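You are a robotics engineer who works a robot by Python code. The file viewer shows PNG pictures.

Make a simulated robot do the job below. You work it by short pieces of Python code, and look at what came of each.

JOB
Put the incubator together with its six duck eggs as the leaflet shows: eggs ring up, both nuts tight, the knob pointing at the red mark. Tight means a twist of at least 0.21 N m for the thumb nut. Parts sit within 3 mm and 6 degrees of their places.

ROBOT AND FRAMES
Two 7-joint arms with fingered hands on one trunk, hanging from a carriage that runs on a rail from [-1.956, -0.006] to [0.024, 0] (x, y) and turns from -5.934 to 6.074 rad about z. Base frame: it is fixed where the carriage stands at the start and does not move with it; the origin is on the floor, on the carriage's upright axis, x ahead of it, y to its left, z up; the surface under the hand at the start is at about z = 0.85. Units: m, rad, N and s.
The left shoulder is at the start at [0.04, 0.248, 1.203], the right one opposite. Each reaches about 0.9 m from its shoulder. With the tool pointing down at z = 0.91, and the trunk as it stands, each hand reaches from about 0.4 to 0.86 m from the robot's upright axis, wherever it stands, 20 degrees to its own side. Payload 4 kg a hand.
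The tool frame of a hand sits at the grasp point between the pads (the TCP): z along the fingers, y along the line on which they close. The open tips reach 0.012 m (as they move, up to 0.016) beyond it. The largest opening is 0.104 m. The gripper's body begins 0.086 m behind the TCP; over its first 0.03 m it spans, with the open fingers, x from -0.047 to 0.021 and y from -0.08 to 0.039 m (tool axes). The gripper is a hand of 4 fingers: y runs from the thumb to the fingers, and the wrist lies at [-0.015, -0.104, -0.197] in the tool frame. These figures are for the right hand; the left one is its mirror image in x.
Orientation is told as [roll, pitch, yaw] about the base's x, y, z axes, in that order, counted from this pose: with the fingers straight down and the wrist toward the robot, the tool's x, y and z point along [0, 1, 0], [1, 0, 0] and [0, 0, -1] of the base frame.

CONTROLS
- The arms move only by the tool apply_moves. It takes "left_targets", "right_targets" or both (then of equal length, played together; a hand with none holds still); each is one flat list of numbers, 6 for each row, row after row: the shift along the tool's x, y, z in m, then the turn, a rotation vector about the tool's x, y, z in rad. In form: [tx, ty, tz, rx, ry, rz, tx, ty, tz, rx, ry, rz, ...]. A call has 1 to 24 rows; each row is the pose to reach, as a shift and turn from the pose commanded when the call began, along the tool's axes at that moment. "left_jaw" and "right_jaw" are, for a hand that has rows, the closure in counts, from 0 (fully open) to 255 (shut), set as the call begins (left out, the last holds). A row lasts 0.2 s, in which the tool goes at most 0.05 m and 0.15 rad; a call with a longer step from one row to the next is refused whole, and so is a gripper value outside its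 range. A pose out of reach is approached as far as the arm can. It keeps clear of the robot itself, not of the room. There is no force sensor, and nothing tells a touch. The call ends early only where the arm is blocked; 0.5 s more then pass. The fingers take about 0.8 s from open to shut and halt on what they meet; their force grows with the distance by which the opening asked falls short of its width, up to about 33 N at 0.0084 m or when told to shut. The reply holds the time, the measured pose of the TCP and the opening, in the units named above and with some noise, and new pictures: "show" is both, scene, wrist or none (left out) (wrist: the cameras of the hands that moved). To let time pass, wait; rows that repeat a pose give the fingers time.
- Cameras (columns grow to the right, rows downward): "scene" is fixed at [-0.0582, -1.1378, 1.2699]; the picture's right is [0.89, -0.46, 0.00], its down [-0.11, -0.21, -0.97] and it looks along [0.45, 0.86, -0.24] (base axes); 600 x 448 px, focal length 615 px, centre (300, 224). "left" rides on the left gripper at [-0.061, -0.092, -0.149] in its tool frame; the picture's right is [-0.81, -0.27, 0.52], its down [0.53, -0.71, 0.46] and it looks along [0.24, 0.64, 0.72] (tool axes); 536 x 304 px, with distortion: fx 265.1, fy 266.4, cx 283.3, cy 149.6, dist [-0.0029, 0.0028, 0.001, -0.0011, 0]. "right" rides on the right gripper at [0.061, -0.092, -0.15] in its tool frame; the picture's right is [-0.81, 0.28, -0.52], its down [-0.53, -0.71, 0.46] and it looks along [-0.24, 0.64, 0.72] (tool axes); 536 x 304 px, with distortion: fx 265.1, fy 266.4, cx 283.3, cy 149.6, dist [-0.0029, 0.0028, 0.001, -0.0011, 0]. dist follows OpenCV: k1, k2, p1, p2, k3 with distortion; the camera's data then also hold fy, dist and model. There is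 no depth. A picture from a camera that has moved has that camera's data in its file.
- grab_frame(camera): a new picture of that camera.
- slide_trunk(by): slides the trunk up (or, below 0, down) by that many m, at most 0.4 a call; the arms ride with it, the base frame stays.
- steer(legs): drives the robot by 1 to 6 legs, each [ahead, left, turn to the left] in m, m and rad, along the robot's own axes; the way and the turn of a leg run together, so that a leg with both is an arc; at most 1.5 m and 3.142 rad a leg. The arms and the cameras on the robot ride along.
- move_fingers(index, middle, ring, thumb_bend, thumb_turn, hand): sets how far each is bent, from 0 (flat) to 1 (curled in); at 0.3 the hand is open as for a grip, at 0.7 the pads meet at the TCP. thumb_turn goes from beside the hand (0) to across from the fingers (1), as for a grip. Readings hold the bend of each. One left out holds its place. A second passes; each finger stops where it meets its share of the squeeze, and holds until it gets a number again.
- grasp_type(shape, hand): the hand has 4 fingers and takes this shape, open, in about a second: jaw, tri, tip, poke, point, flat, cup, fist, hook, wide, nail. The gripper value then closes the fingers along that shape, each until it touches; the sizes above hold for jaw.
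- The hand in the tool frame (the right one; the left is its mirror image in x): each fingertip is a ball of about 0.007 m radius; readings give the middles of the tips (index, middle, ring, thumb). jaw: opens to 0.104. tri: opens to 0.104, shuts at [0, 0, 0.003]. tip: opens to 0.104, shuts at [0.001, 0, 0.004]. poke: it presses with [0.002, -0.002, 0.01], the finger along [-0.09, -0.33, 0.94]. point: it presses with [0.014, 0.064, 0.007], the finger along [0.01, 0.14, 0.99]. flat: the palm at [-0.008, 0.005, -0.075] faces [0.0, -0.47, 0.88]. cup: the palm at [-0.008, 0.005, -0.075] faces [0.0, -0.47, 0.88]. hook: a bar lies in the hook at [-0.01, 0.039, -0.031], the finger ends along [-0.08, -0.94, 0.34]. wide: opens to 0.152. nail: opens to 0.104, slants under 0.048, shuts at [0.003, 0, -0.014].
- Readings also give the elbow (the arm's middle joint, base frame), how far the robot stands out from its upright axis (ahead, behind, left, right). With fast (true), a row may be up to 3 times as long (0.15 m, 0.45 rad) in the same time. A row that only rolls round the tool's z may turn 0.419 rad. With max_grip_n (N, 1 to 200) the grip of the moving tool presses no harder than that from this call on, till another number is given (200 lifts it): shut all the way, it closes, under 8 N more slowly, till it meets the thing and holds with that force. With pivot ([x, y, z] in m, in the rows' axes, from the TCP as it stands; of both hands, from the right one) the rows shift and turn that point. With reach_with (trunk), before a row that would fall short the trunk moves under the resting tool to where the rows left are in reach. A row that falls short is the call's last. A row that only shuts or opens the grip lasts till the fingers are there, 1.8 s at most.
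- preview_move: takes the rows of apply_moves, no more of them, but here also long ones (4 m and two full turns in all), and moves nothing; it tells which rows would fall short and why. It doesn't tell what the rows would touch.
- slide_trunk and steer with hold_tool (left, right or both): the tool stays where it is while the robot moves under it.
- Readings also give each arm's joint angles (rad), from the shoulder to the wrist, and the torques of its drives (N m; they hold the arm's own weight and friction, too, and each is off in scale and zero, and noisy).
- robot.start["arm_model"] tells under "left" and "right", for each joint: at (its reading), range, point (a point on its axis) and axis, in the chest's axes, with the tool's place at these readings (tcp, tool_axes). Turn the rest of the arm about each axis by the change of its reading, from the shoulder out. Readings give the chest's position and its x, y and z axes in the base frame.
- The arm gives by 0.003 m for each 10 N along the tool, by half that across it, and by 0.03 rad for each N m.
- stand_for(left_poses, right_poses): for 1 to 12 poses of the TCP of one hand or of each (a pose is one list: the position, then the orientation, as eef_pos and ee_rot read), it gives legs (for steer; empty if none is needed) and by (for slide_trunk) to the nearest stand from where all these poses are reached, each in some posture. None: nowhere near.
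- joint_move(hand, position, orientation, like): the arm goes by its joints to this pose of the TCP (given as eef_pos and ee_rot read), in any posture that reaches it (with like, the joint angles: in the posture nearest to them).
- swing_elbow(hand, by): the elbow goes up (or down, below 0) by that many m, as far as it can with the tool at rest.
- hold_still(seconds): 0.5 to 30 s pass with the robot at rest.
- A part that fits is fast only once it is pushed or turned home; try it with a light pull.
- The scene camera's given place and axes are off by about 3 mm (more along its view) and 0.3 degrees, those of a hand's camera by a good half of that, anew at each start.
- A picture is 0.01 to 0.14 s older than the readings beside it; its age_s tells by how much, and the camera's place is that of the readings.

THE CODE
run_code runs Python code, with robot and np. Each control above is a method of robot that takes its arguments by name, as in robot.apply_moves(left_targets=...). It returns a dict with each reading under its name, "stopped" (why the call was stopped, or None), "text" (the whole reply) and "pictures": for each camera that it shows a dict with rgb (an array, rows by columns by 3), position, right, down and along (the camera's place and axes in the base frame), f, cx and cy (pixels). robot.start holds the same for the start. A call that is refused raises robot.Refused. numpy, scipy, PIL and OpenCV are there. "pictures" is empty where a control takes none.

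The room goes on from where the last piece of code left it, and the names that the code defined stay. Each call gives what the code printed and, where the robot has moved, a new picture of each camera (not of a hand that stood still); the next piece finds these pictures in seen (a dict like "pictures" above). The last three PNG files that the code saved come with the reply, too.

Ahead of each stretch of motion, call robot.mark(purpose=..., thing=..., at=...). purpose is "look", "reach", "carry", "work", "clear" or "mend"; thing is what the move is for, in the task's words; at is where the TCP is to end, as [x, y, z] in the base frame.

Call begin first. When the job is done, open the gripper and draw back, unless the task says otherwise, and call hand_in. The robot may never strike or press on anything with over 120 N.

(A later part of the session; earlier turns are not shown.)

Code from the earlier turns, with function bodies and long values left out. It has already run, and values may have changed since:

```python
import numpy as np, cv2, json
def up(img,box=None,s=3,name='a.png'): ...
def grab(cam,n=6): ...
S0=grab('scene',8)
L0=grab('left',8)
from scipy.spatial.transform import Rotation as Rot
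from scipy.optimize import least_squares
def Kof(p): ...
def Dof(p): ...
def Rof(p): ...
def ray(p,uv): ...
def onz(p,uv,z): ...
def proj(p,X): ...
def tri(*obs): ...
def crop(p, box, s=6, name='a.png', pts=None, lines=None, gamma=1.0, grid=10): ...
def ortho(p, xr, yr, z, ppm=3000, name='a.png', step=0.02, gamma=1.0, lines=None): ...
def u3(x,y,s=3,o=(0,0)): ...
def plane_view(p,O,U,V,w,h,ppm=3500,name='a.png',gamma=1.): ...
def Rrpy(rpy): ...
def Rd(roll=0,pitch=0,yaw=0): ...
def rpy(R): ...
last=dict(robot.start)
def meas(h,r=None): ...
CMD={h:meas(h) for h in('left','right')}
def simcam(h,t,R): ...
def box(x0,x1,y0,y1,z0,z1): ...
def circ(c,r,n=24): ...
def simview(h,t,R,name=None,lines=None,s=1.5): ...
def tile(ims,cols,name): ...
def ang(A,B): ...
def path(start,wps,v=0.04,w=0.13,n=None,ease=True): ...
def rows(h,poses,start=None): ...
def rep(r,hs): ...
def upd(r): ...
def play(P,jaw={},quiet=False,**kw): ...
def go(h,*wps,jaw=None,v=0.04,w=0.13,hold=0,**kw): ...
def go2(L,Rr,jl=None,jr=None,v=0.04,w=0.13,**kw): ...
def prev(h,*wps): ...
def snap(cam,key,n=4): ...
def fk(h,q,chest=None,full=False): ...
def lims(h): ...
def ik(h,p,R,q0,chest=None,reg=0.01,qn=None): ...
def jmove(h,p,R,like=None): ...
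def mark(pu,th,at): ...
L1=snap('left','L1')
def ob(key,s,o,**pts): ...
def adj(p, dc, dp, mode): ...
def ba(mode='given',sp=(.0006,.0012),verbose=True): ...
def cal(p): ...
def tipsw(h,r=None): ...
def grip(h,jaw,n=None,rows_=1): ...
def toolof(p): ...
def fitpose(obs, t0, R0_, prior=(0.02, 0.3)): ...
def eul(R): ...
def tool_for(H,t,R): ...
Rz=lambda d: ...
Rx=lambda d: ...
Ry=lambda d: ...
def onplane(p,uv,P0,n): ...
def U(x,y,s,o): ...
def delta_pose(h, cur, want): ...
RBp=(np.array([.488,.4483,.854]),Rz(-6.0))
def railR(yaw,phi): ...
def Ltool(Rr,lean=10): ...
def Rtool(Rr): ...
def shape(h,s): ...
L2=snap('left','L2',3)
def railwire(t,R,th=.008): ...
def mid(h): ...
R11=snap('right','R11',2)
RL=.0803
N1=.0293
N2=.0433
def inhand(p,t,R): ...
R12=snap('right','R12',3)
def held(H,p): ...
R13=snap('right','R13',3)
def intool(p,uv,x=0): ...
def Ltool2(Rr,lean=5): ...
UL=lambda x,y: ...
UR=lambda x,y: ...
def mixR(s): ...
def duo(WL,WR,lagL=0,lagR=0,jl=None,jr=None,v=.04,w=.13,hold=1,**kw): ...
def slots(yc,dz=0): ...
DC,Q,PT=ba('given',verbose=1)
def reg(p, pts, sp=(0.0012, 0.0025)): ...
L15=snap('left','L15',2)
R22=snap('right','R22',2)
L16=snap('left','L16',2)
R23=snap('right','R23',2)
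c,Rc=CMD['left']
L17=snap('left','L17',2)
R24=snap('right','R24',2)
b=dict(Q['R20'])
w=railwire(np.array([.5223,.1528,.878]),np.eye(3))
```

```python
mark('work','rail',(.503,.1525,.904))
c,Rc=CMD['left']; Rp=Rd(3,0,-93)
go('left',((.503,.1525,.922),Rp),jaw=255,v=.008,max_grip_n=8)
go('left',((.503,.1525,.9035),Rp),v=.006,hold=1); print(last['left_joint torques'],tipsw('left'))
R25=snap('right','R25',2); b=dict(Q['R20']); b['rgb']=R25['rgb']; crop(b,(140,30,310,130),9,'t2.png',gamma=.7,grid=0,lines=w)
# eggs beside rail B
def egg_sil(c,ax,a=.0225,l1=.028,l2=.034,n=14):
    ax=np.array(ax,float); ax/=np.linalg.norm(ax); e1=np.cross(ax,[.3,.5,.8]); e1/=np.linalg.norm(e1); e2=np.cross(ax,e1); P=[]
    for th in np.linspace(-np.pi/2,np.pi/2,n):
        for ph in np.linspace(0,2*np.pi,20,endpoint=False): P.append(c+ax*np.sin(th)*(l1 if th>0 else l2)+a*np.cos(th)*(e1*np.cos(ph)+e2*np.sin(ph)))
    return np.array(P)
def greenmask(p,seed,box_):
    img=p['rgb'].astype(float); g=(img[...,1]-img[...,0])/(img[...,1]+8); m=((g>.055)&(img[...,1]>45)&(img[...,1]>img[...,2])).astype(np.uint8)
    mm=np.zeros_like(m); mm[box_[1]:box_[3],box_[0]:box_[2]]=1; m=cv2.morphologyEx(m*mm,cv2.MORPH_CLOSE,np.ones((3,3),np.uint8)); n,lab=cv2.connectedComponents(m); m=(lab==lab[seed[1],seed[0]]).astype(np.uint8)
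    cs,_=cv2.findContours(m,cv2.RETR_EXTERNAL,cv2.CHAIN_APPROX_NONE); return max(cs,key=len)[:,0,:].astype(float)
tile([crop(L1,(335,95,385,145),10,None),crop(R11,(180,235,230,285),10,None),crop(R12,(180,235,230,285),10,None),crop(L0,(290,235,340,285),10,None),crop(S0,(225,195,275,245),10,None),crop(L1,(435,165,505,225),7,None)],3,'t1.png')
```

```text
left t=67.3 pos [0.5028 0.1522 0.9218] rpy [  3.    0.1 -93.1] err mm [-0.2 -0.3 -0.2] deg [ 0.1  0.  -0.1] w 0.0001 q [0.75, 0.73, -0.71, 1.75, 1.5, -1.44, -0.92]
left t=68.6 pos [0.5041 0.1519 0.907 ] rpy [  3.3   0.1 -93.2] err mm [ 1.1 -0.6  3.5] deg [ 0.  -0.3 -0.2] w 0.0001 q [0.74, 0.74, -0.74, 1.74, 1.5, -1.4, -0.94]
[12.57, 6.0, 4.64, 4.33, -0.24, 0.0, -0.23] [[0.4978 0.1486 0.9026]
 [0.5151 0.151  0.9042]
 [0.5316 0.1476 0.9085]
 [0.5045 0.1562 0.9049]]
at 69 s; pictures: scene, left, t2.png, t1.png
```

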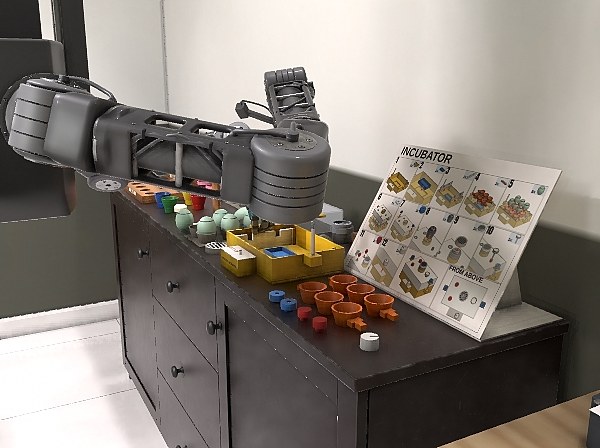

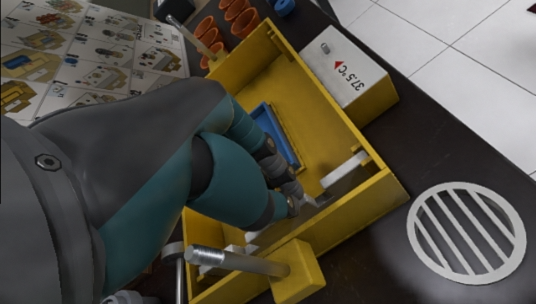

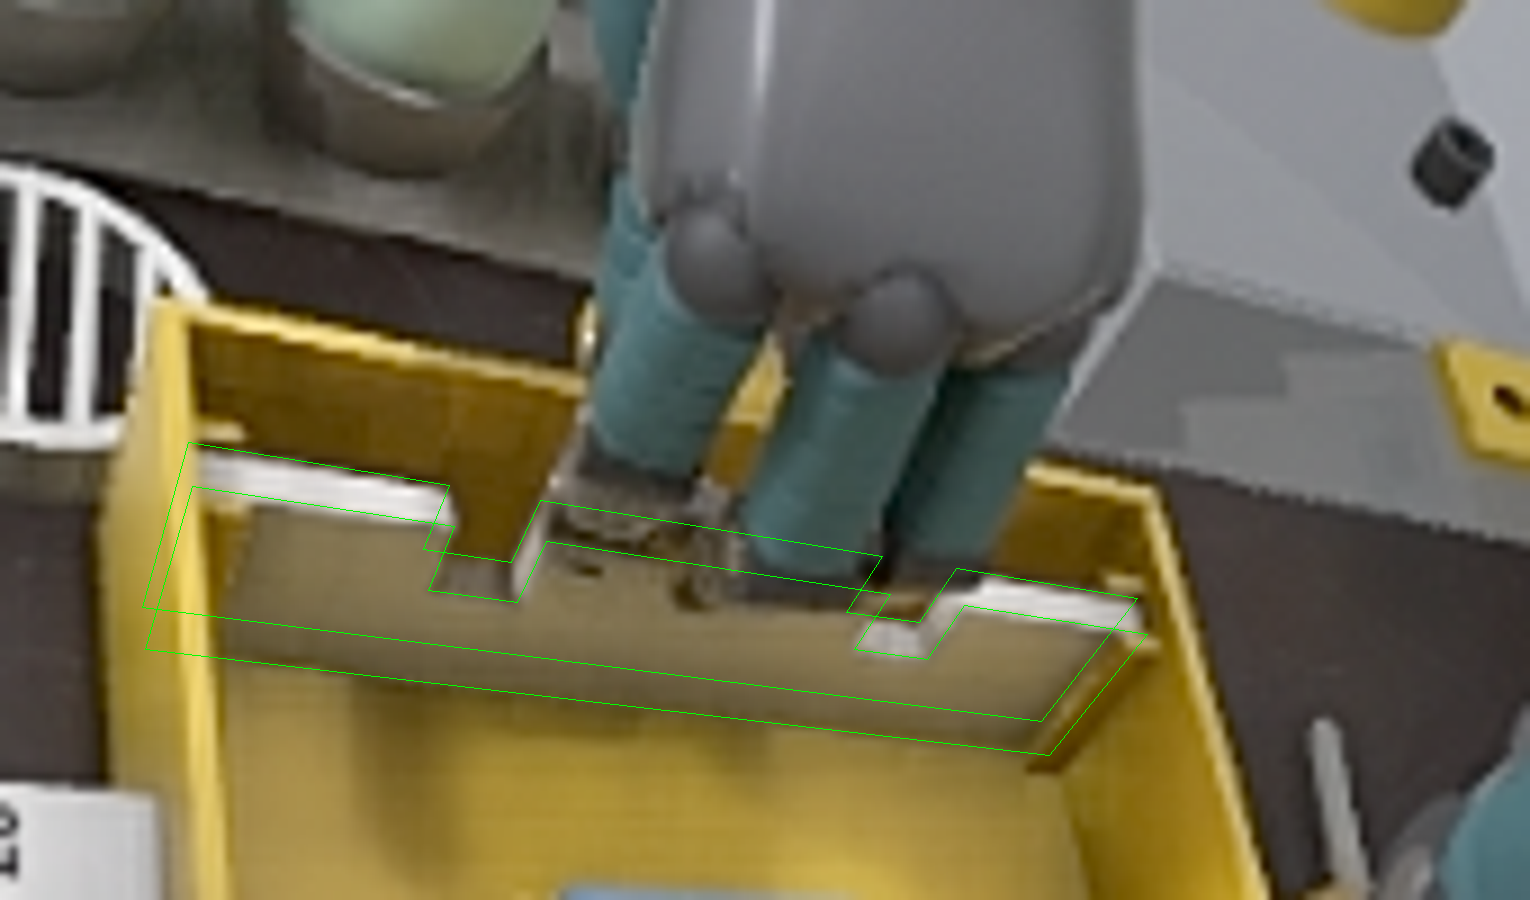

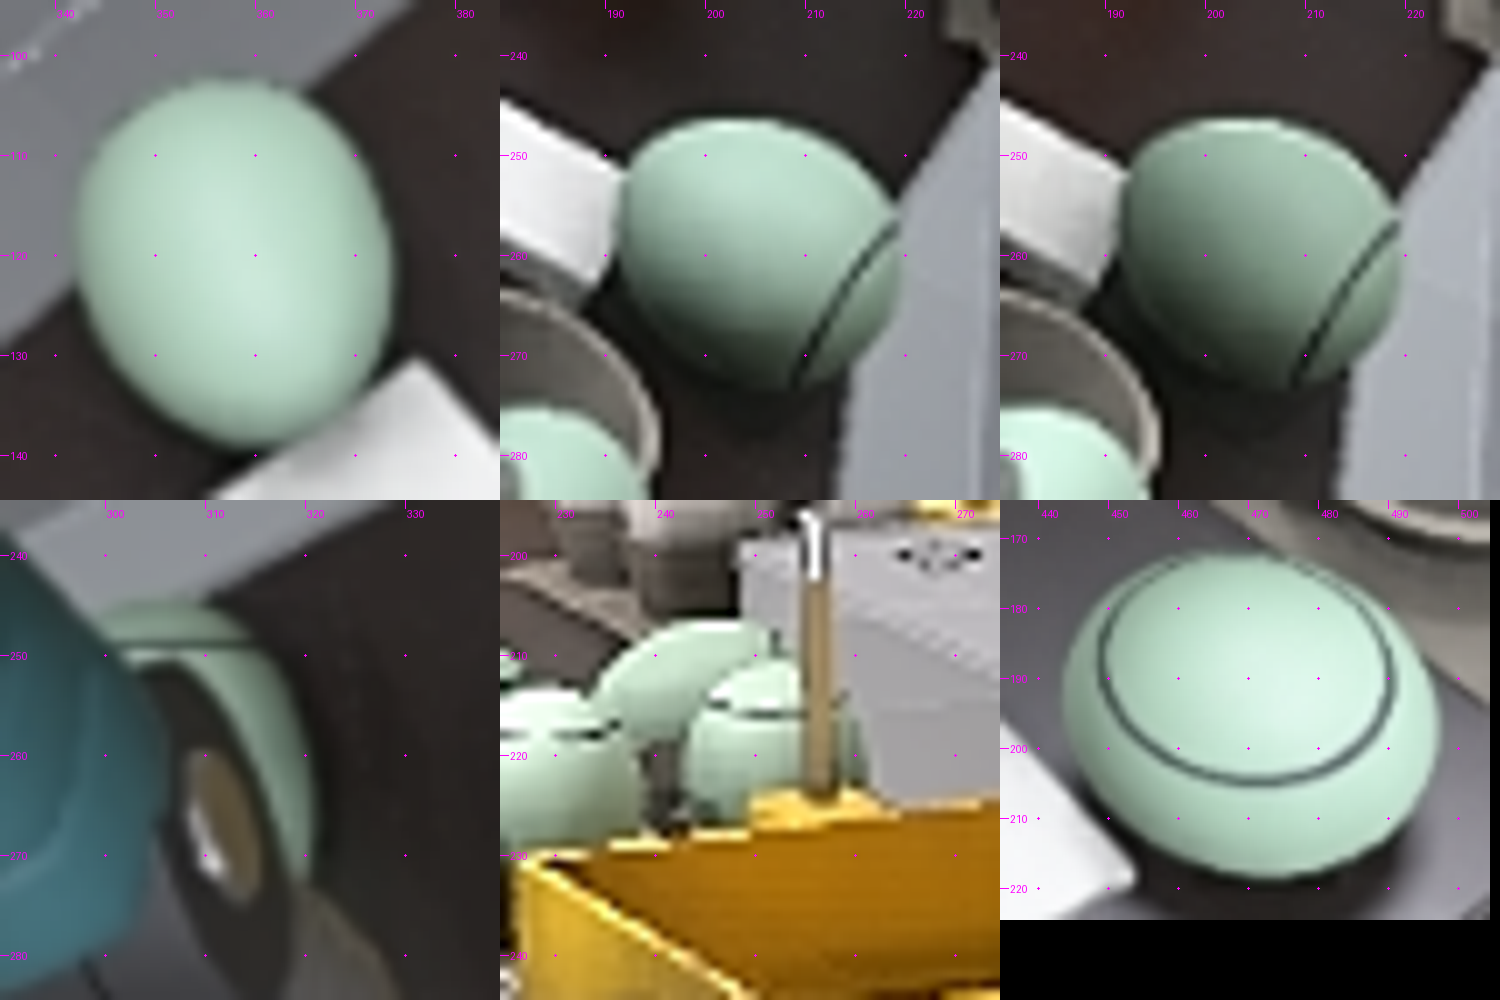

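```python
from scipy.ndimage import map_coordinates
def eggpts(c,ax,a,h,k,n=25,m=32):
    ax=np.array(ax,float); ax=ax/np.linalg.norm(ax); e1=np.cross(ax,[.3,.5,.8]); e1/=np.linalg.norm(e1); e2=np.cross(ax,e1)
    th=np.linspace(-np.pi/2,np.pi/2,n)[:,None]; ph=np.linspace(0,2*np.pi,m,endpoint=False)[None]
    r=a*np.cos(th)*(1+k*np.sin(th))
    return (np.array(c)+(h*np.sin(th)*np.ones_like(ph))[...,None]*ax+(r*np.cos(ph))[...,None]*e1+(r*np.sin(ph))[...,None]*e2).reshape(-1,3)
def support(p,P,ds): return (proj(p,P)@ds.T).max(0)
def egg_edges(p,P,rng=3.5,nd=36):
    # silhouette points found along the normals of the predicted outline
    an=np.linspace(0,2*np.pi,nd,endpoint=False); ds=np.c_[np.cos(an),np.sin(an)]; uv=proj(p,P); pts=uv[(uv@ds.T).argmax(0)]
    img=p['rgb'].astype(float); F=img[...,1]-.5*(img[...,0]+img[...,2]); F=F/ (img[...,1]+30)*150; Y=img.mean(2)
    s=np.arange(-rng-1,rng+1.01,.25); out=[]
    for d,q in zip(ds,pts):
        L=q+s[:,None]*d
        if L.min()<1 or L[:,0].max()>img.shape[1]-2 or L[:,1].max()>img.shape[0]-2: continue
        f=map_coordinates(F,[L[:,1],L[:,0]],order=1); y=map_coordinates(Y,[L[:,1],L[:,0]],order=1)
        if f[:3].mean()<8 or f[-3:].mean()>5: continue
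        g=np.abs(y[4:]-y[:-4])+2*np.maximum(f[:-4]-f[4:],0); i=g.argmax()
        if g[i]<10: continue
        out.append((d,(q+s[i+2]*d)@d))
    return out
def fitegg(pics,c,ax,shape=None,fixax=False,rngs=(4,2.5,1.5),pr=.01):
    sh0=np.array(shape if shape is not None else (.0225,.031,.08)); x=np.zeros(9); c=np.array(c,float); ax=np.array(ax,float)
    def P(x): return eggpts(c+x[:3],Rot.from_rotvec(x[3:6]).as_matrix()@ax,*(sh0+x[6:]))
    for rng in rngs:
        E=[egg_edges(p,P(x),rng) for p in pics]
        def f(x):
            Pp=P(x); o=[support(p,Pp,np.array([e[0] for e in Ee]))-np.array([e[1] for e in Ee]) for p,Ee in zip(pics,E) if len(Ee)]
            return np.r_[np.concatenate(o)/.5,x[:3]/pr,x[3:6]/(.002 if fixax else .4),x[6:]/(np.array([.003,.003,.1]) if shape is None else 1e-5)]
        s=least_squares(f,x,loss='soft_l1',x_scale=[.001]*3+[.02]*3+[.001,.001,.02],diff_step=None); x=s.x
    print('n',[len(e) for e in E],'rms',np.round(np.sqrt(np.mean(s.fun[:-9]**2))*.5,2))
    return c+x[:3],Rot.from_rotvec(x[3:6]).as_matrix()@ax,sh0+x[6:]
def eggline(p,c,ax,sh):
    P=eggpts(c,ax,*sh); uv=proj(p,P).astype(np.float32); i=cv2.convexHull(uv,returnPoints=False)[:,0]; return [P[np.r_[i,i[0]]]]
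def eggshow(p,E,s=7,m=8):
    L=eggline(p,*E); uv=proj(p,L[0]); return crop(p,(*(uv.min(0)-m),*(uv.max(0)+m)),s,None,lines=L,grid=0)
ps=[cal(x) for x in(L1,L2,S0,R11,R13)]
ES=fitegg(ps,(.408,.417,.881),(0,0,1)); print(ES)
pl=[cal(x) for x in(L1,R11,S0,L0)]
EL=fitegg(pl,(.59,.435,.872),(.9,-.3,-.1),shape=ES[2]); print(EL)
tile([eggshow(p,ES,5) for p in ps]+[eggshow(p,EL) for p in pl],5,'t1.png')
```

```text
n [36, 14, 24, 34, 24] rms 0.85
(array([0.4088, 0.4133, 0.8807]), array([0.0125, 0.149 , 0.9888]), array([0.0233, 0.031 , 0.1234]))
n [36, 29, 10, 7] rms 0.76
(array([0.5903, 0.4317, 0.8714]), array([ 0.8599, -0.3747,  0.1737]), array([0.0233, 0.031 , 0.1234]))
at 69 s; pictures: t1.png
```

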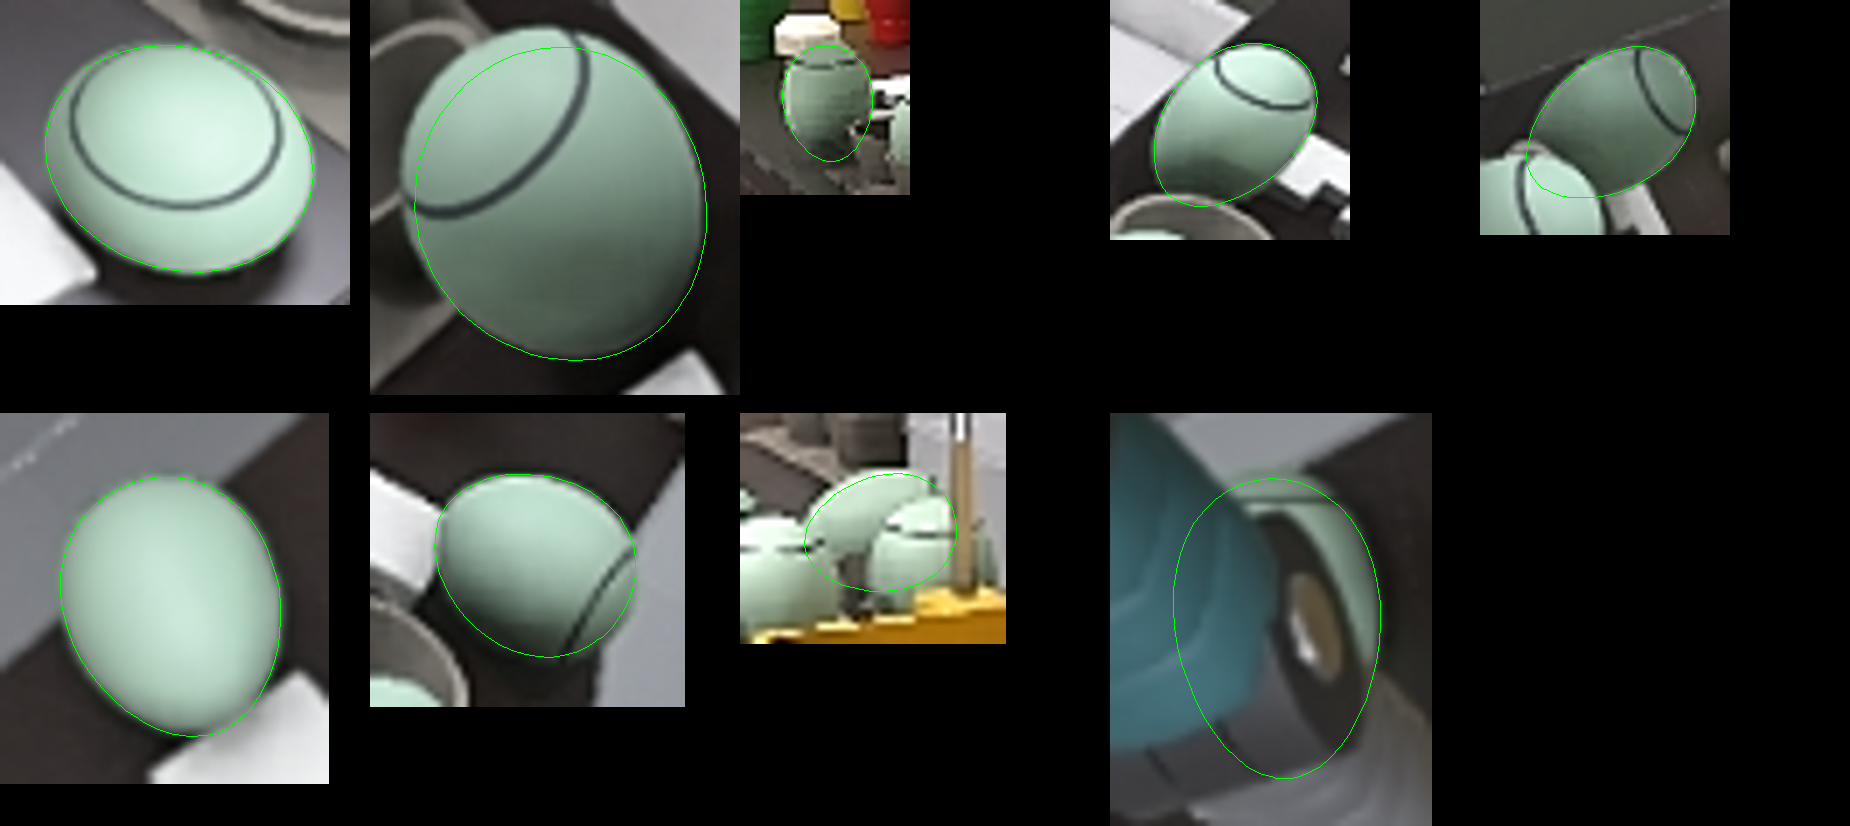

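```python
mark('reach','rail',(.489,.448,.843))
TL=Ltool(railR(-6,0),4)
go('left',((.50,.15,.99),Rd(3,0,-93)),((.485,.25,1.02),TL),((.485,.42,1.0),TL),((.485,.448,.96),TL))
shape('left','nail')
go('left',((.4875,.4485,.895),TL),jaw=132,v=.025,hold=2,max_grip_n=9)
print(last['left_fingertips'],last['left_elbow'])
L18=snap('left','L18',3)
crop(cal(L18),(200,0,536,304),4.5,'t1.png',lines=railwire(RBp[0],railR(-6,0))+eggline(cal(L18),*ES),pts=tipsw('left'))
```

```text
left t=71.5 pos [0.4861 0.4482 0.9596] rpy [  4.   -0.2 -96.1] err mm [ 1.1  0.2 -0.4] deg [-0.2  0.  -0.1] w 0.0001 q [0.64, 1.14, -0.43, 1.43, 1.85, -1.71, -1.55]
left nail 0.0969 [[-0.0016, 0.0567, 0.0029], [0.0096, -0.0062, -0.0438], [0.0249, -0.008, -0.0538], [-0.0007, -0.0559, 0.0033]] [0.31, 0.91, 0.94, 0.34, 0.98]
left t=75.0 pos [0.4876 0.4482 0.8944] rpy [  3.9   0.  -96.1] err mm [ 0.1 -0.3 -0.6] deg [ 0.   0.1 -0.1] w 0.0526 q [0.56, 1.09, -0.45, 1.37, 1.8, -1.62, -1.64]
[[0.0005, 0.0324, -0.011], [0.0089, -0.0037, -0.0469], [0.0248, -0.0079, -0.0545], [-0.0004, -0.0332, -0.0123]] [0.1476, 0.5316, 1.0802]
at 75 s; pictures: scene, left, t1.png
```

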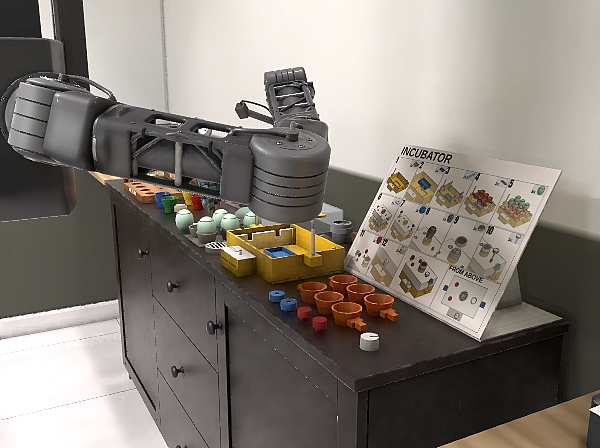

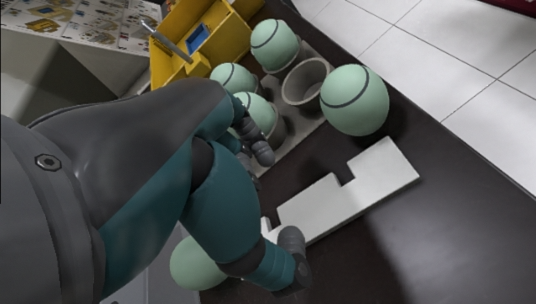

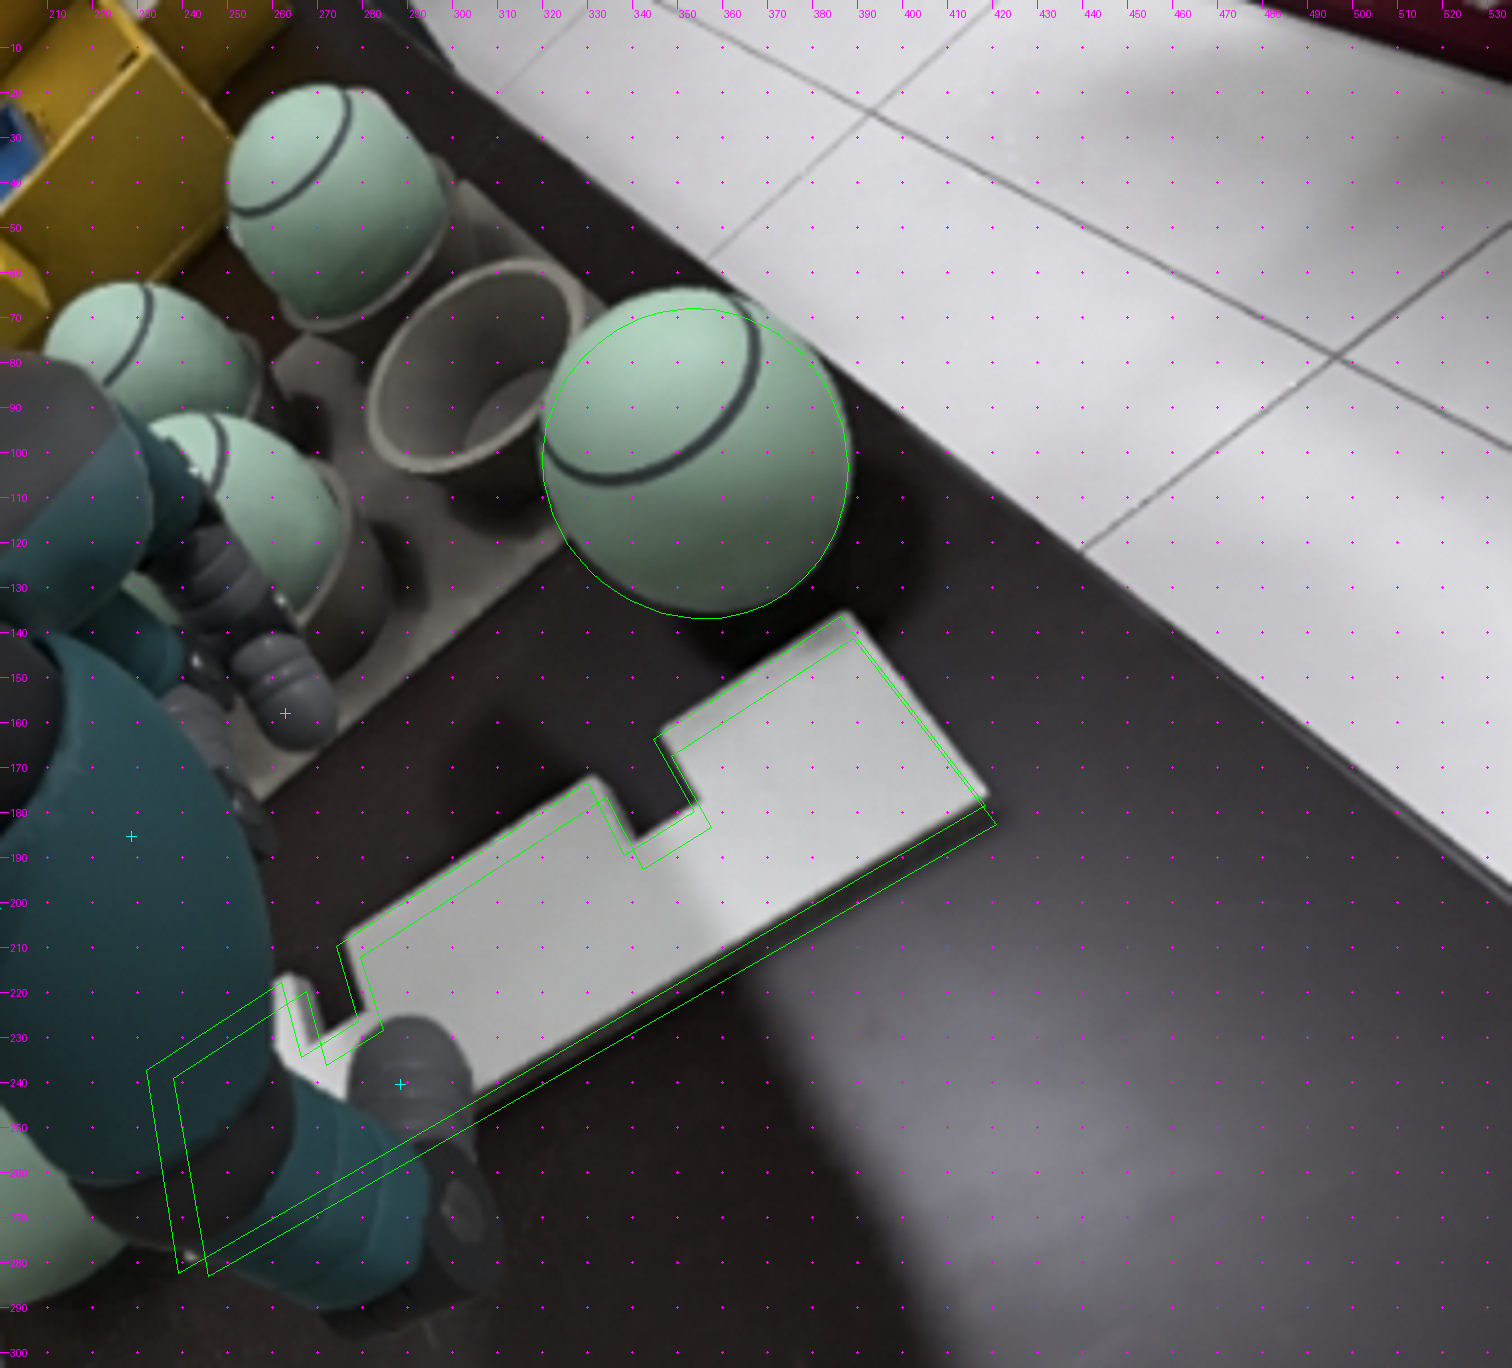

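```python
m=np.array([-.0008,-.0005,-.0125])
g=np.array([.4872,.4478,.855])-TL@m; print(g)
go('left',(g+[0,0,.011],TL),v=.02,quiet=True); go('left',(g,TL),v=.004,hold=1); print(tipsw('left')[[0,3]],last['left_joint torques'])
grip('left',255,9); print(tipsw('left')[[0,3]])
mark('carry','rail',(.47,.12,1.13))
go('left',(g+[-.004,.002,.003],TL),(g+[-.008,.028,.005],TL),v=.008,quiet=True)
go('left',(g+[-.008,.031,.03],TL),v=.008,hold=1); print(last['left_fingertips'])
L19=snap('left','L19',2)
crop(cal(L19),(150,40,460,304),5,'t1.png',pts=tipsw('left'))
```

```text
[0.4888 0.4471 0.8426]
left t=77.3 pos [0.489  0.446  0.8453] rpy [  3.8  -0.2 -96.1] err mm [ 0.2 -1.1  2.7] deg [-0.2  0.2 -0.1] w 0.0497 q [0.53, 1.06, -0.51, 1.31, 1.78, -1.55, -1.71]
[[0.4836 0.4138 0.8583]
 [0.4901 0.4796 0.8584]] [11.73, 10.77, 5.8, 4.36, 0.19, 0.24, -0.25]
left t=78.0 pos [0.4871 0.4463 0.844 ] rpy [  3.8  -0.1 -96.1] err mm [-1.7 -0.8  1.4] deg [-0.   0.2 -0.1] w 0.039 q [0.53, 1.06, -0.51, 1.31, 1.78, -1.55, -1.72]
tips [[-0.0024, 0.0249, -0.0137], [0.0089, -0.0037, -0.0469], [0.0247, -0.0068, -0.0548], [-0.0014, -0.0268, -0.0155]] [0.67, 0.93, 0.95, 0.43, 1.0]
[[0.4811 0.4219 0.8575]
 [0.4875 0.4732 0.8593]]
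left t=80.7 pos [0.4814 0.4798 0.8723] rpy [  3.9   0.  -96.1] err mm [ 0.6  1.7 -0.3] deg [ 0.   0.1 -0.1] w 0.0343 q [0.55, 1.11, -0.47, 1.28, 1.81, -1.62, -1.74]
[[-0.0019, 0.024, -0.0142], [0.0087, -0.0024, -0.0579], [0.0246, -0.0051, -0.0652], [-0.0017, -0.0266, -0.015]]
at 81 s; pictures: scene, left, t1.png
```

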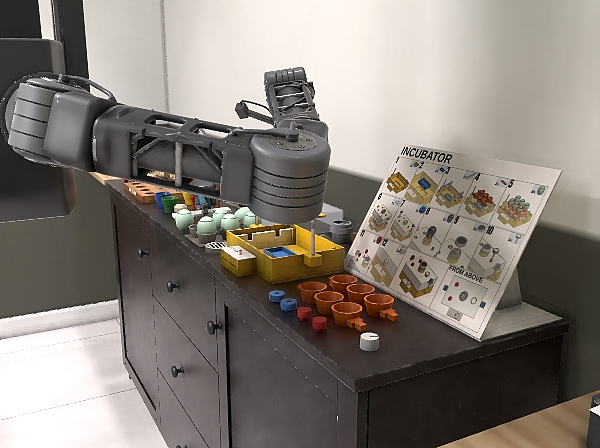

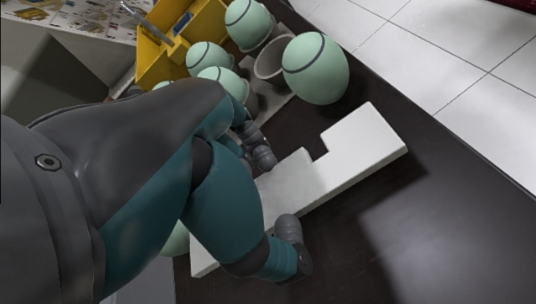

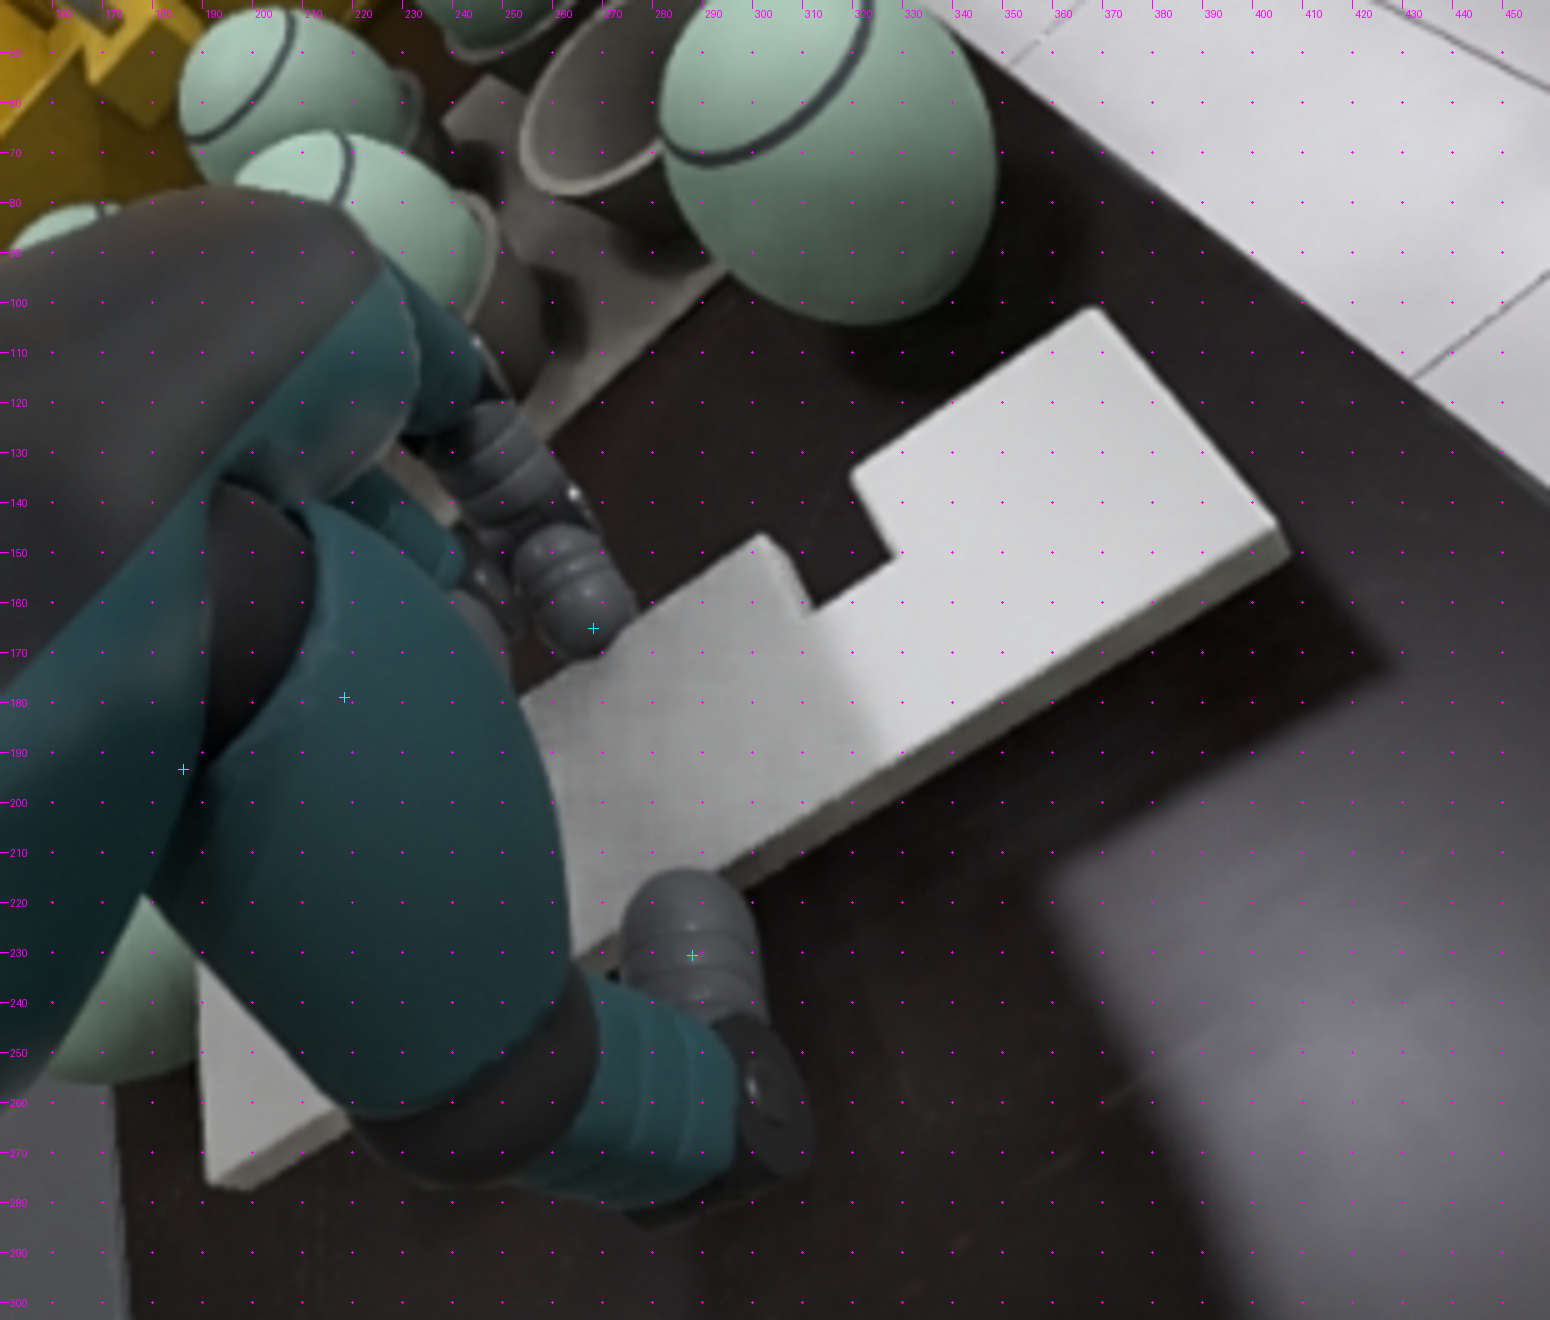

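```python
a=cal(L19); UL=lambda x,y:U(x,y,5,(150,40))
o=[(a,(-RL,.004,.02),UL(1093,304)),(a,(-RL,.004,-.02),UL(1278,522)),(a,(-RL,-.004,-.02),UL(1291,555)),(a,(RL,.004,-.02),UL(207,1185)),(a,(-N2,.004,.02),UL(848,476)),(a,(-N1,.004,.02),UL(762,532))]
t,R=fitpose(o,np.array([.48,.479,.88]),railR(-6,0),prior=(.004,.3)); print(t,eul(R@railR(0,0).T)); HL=inhand(L19,t,R); print(HL)
HO=np.array([.485,.12,1.11]); HR=railR(0,80)
tp,TR=tool_for(HL,HO,HR)
WL=[((.481,.48,.95),Ltool(railR(-5,8),4)),((.482,.45,1.03),Ltool(railR(-3,40),3)),((.484,.32,1.09),Ltool(railR(-1,70),2)),(tp,TR)]
WR=[((.46,-.02,1.16),Rd(0,-5,75)),(HO+HR@[-.0617,0,.10],Rtool(HR))]
prev('left',*WL); prev('right',*WR,(HO+HR@[-.0617,0,.016],Rtool(HR)))
print(ik('left',tp,TR,last['left_joint angles'])[0]); 
```

```text
res px [-0.2 -0.  -0.5  0.   0.3  0.3 -0.   0.2  0.2 -0.6  0.4  0. ]
[0.4795 0.4785 0.8819] [ 1.5 -2.  -5.4]
(array([ 0.0001,  0.0004, -0.0088]), array([[ 0.9995,  0.0315,  0.0098],
       [-0.0106,  0.0253,  0.9996],
       [ 0.0312, -0.9992,  0.0256]]))
every row is in reach
left fingertips at the last pose, as now bent (base frame): [[0.483, 0.122, 1.134], [0.493, 0.17, 1.114], [0.508, 0.177, 1.113], [0.483, 0.13, 1.085]]
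every row is in reach
right fingertips at the last pose, as now bent (base frame): [[0.414, 0.137, 1.125], [0.432, 0.137, 1.125], [0.448, 0.101, 1.179], [0.423, 0.097, 1.119]]
[ 0.3325  0.5028 -0.2216  1.7125  2.558  -1.156  -1.4119]
at 81 s; pictures: scene
```

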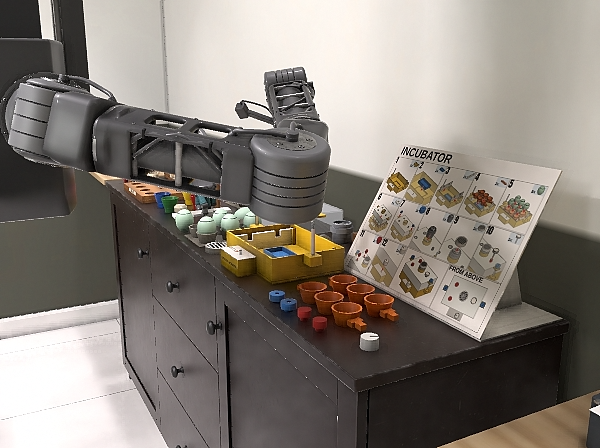

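```python
HO=np.array([.485,.12,1.145]); HR=railR(0,78)
tp,TR=tool_for(HL,HO,HR)
WL=[((.481,.48,.95),Ltool(railR(-5,8),4)),((.482,.45,1.04),Ltool(railR(-3,38),3)),((.484,.32,1.12),Ltool(railR(-1,68),2)),(tp,TR)]
WR=[((.46,-.03,1.17),Rd(0,-5,75)),(HO+HR@[-.0617,0,.085],Rtool(HR))]
duo(WL,WR,jr=172,v=.033,w=.11)
print(last['left_fingertips'],last['left_elbow'],last['right_elbow'])
L20=snap('left','L20',2); R26=snap('right','R26',2)
w=railwire(*held(HL,L20))
crop(cal(L20),(150,40,460,304),5,'t1.png',lines=w); crop(cal(R26),(130,130,420,304),5,'t2.png',lines=w)
```

```text
left t=85.2 pos [0.4858 0.111  1.1429] rpy [  5.8 -79.5 -93.9] err mm [ 0.6 -0.4 -0. ] deg [-0.1 -0.1  0.2] w 0.0341 q [0.37, 0.39, -0.09, 1.76, 2.36, -1.19, -1.21]
right t=85.2 pos [0.4231 0.1018 1.2282] rpy [ -0.1 -11.9  89.7] err mm [-0.2 -0.5  0.1] deg [-0.1 -0.1 -0.4] w 0.0344 q [1.53, 0.32, -0.98, 1.71, 1.75, -1.31, -0.15]
[[-0.0019, 0.024, -0.0142], [0.0087, -0.0024, -0.0579], [0.0246, -0.0051, -0.0652], [-0.0017, -0.0266, -0.015]] [0.1775, 0.368, 0.9313] [0.3571, -0.3254, 1.2094]
at 85 s; pictures: scene, right, left, t1.png, t2.png
```

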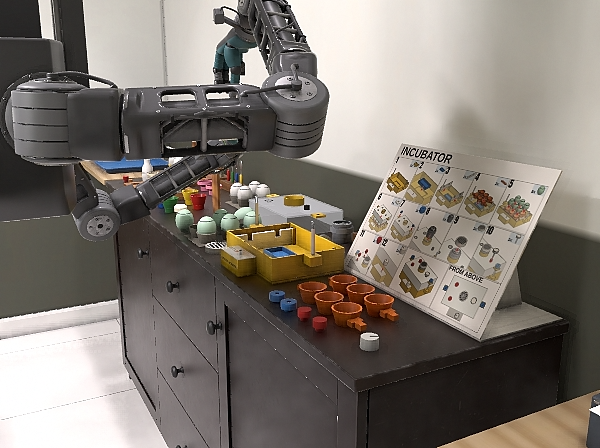

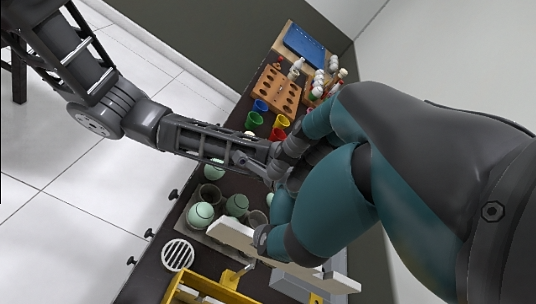

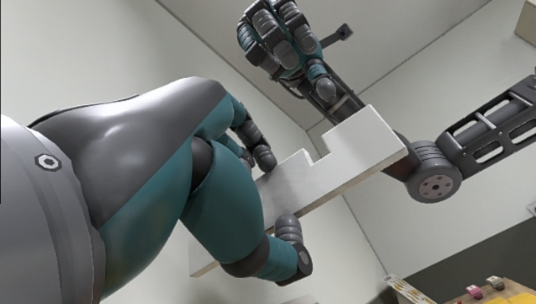

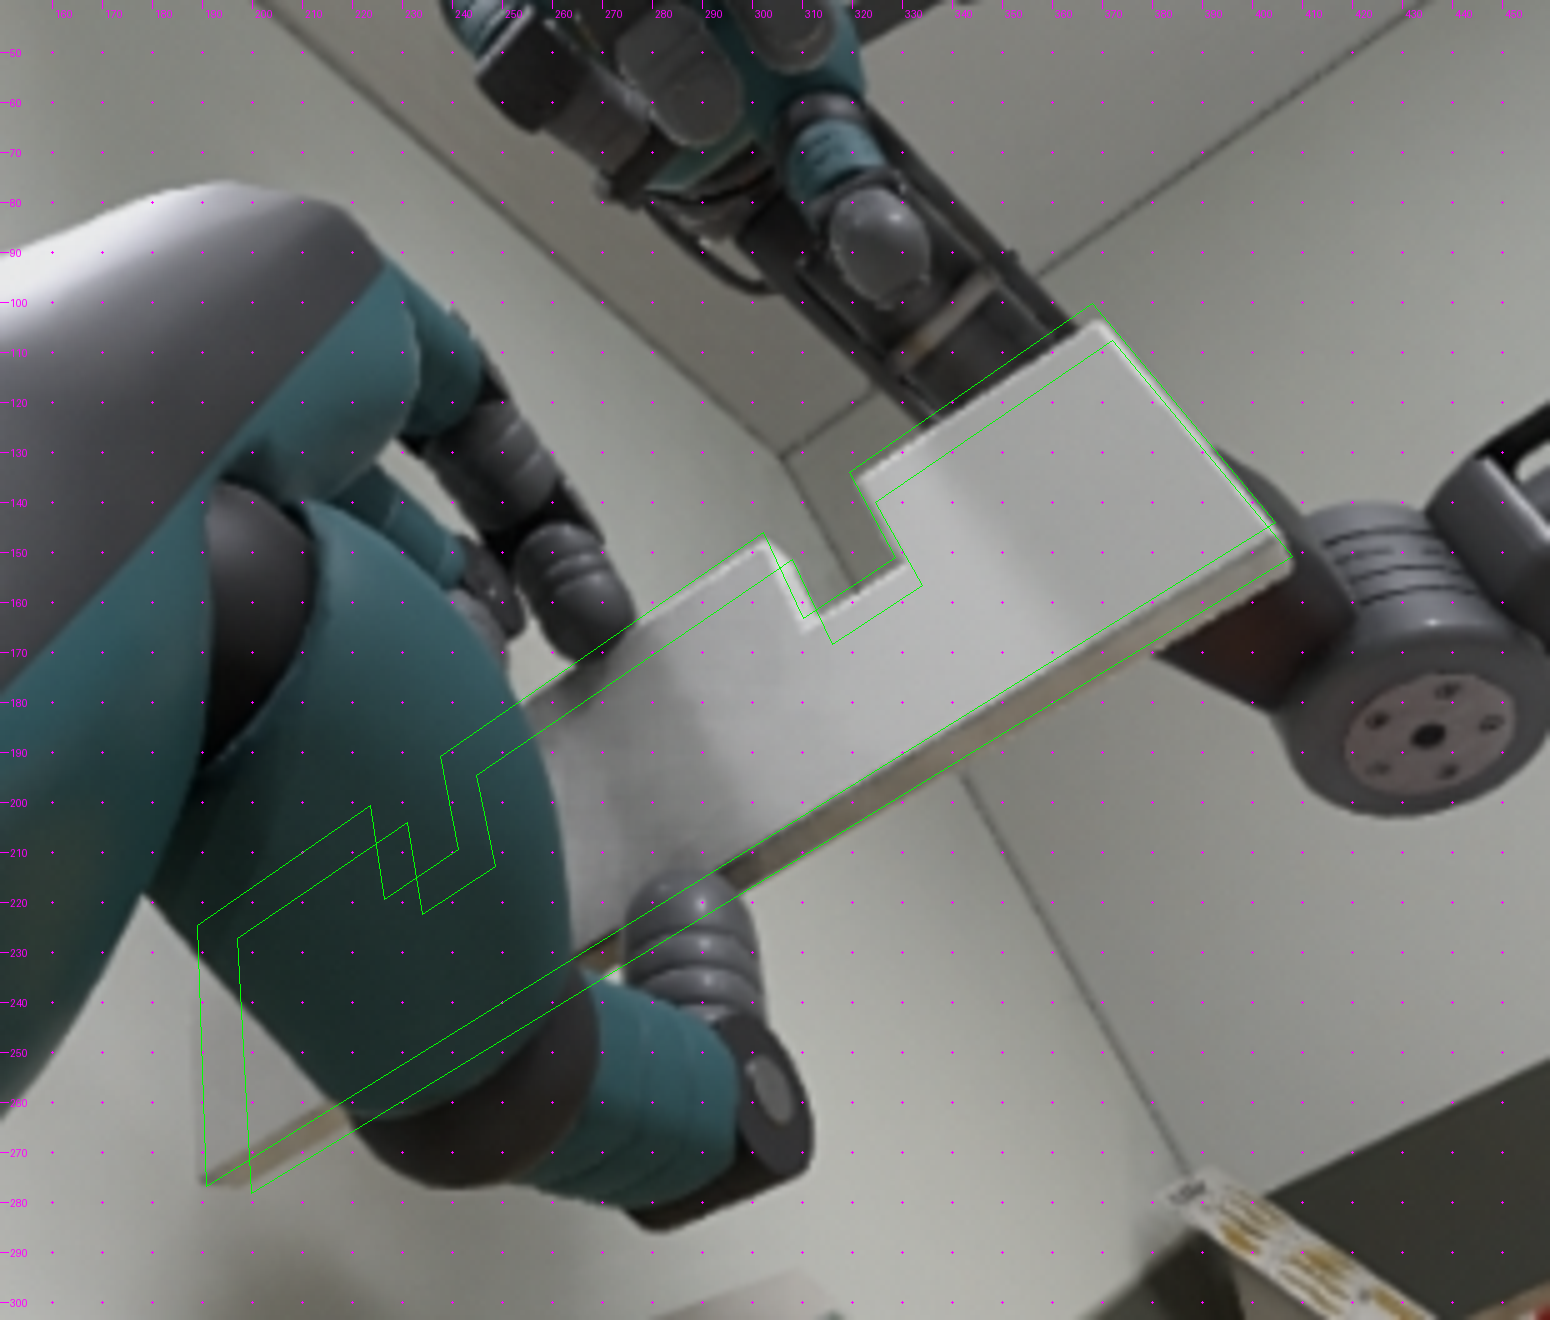

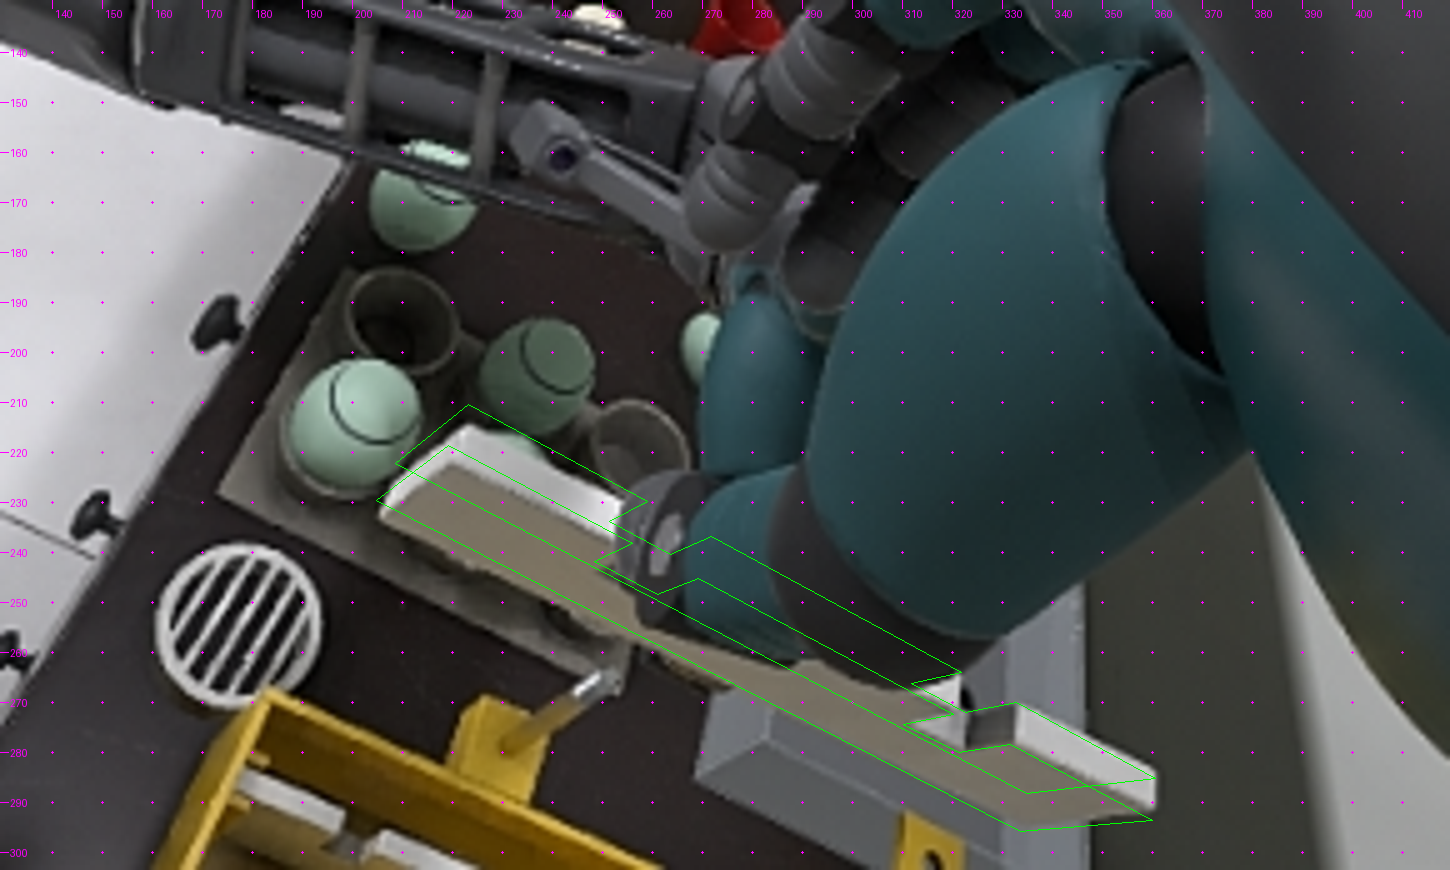

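```python
a=cal(L20); b=cal(R26); UR=lambda x,y:U(x,y,5,(130,130))
o=[(a,(-RL,.004,.02),UL(1098,317)),(a,(-RL,.004,-.02),UL(1281,535)),(a,(-RL,-.004,-.02),UL(1295,568)),(a,(RL,.004,-.02),UL(197,1180)),(a,(-N2,.004,.02),UL(853,482)),(a,(-N1,.004,.02),UL(764,538)),
(b,(-RL,.004,.02),UR(467,422)),(b,(-RL,-.004,.02),UR(448,463)),(b,(-RL,-.004,-.02),UR(378,518)),(b,(RL,.004,.02),UR(1157,770)),(b,(RL,-.004,.02),UR(1157,808)),(b,(N2,.004,.02),UR(1016,703))]
t,R=fitpose(o,HO,HR,prior=(.01,.3)); print(t,eul(HR.T@R))
TRr=Rtool(R); GR=np.array([-.0615,.002,.0145])
mark('reach','rail',t+R@GR)
go('right',(t+R@(GR+[0,0,.03]),TRr),v=.025,quiet=True); go('right',(t+R@GR,TRr),v=.015,hold=1)
print('right tips in rail frame',(tipsw('right')-t)@R)
R27=snap('right','R27',1); L21=snap('left','L21',1); w=railwire(t,R)
tile([crop(cal(L21),(220,40,440,240),4,None,lines=w,grid=0,pts=tipsw('right')),crop(cal(R27),(190,110,400,304),4.2,None,lines=w,grid=0,pts=tipsw('right'))],2,'t1.png')
```

```text
res px [-0.3  0.2 -0.6  0.1 -0.6  0.4 -0.3  0.7 -0.  -0.5  0.5 -0.2 -0.7 -0.5 -0.7 -0.1 -1.1 -0.2  0.3 -0.1 -0.2  0.8  0.6 -0.7]
[0.4862 0.1201 1.1447] [-0.3 -0.   1.9]
right t=87.4 pos [0.4251 0.1165 1.1584] rpy [ -0.6 -11.5  92. ] err mm [ 0.4 -0.6 -0.5] deg [-0.3 -0.2  0. ] w 0.0344 q [1.43, 0.32, -1.06, 1.76, 1.69, -1.22, -0.21]
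right tips in rail frame [[-0.0699  0.0256  0.0102]
 [-0.0524  0.025   0.0103]
 [-0.0368 -0.0057  0.0698]
 [-0.0601 -0.0228  0.0108]]
at 87 s; pictures: scene, right, t1.png
```

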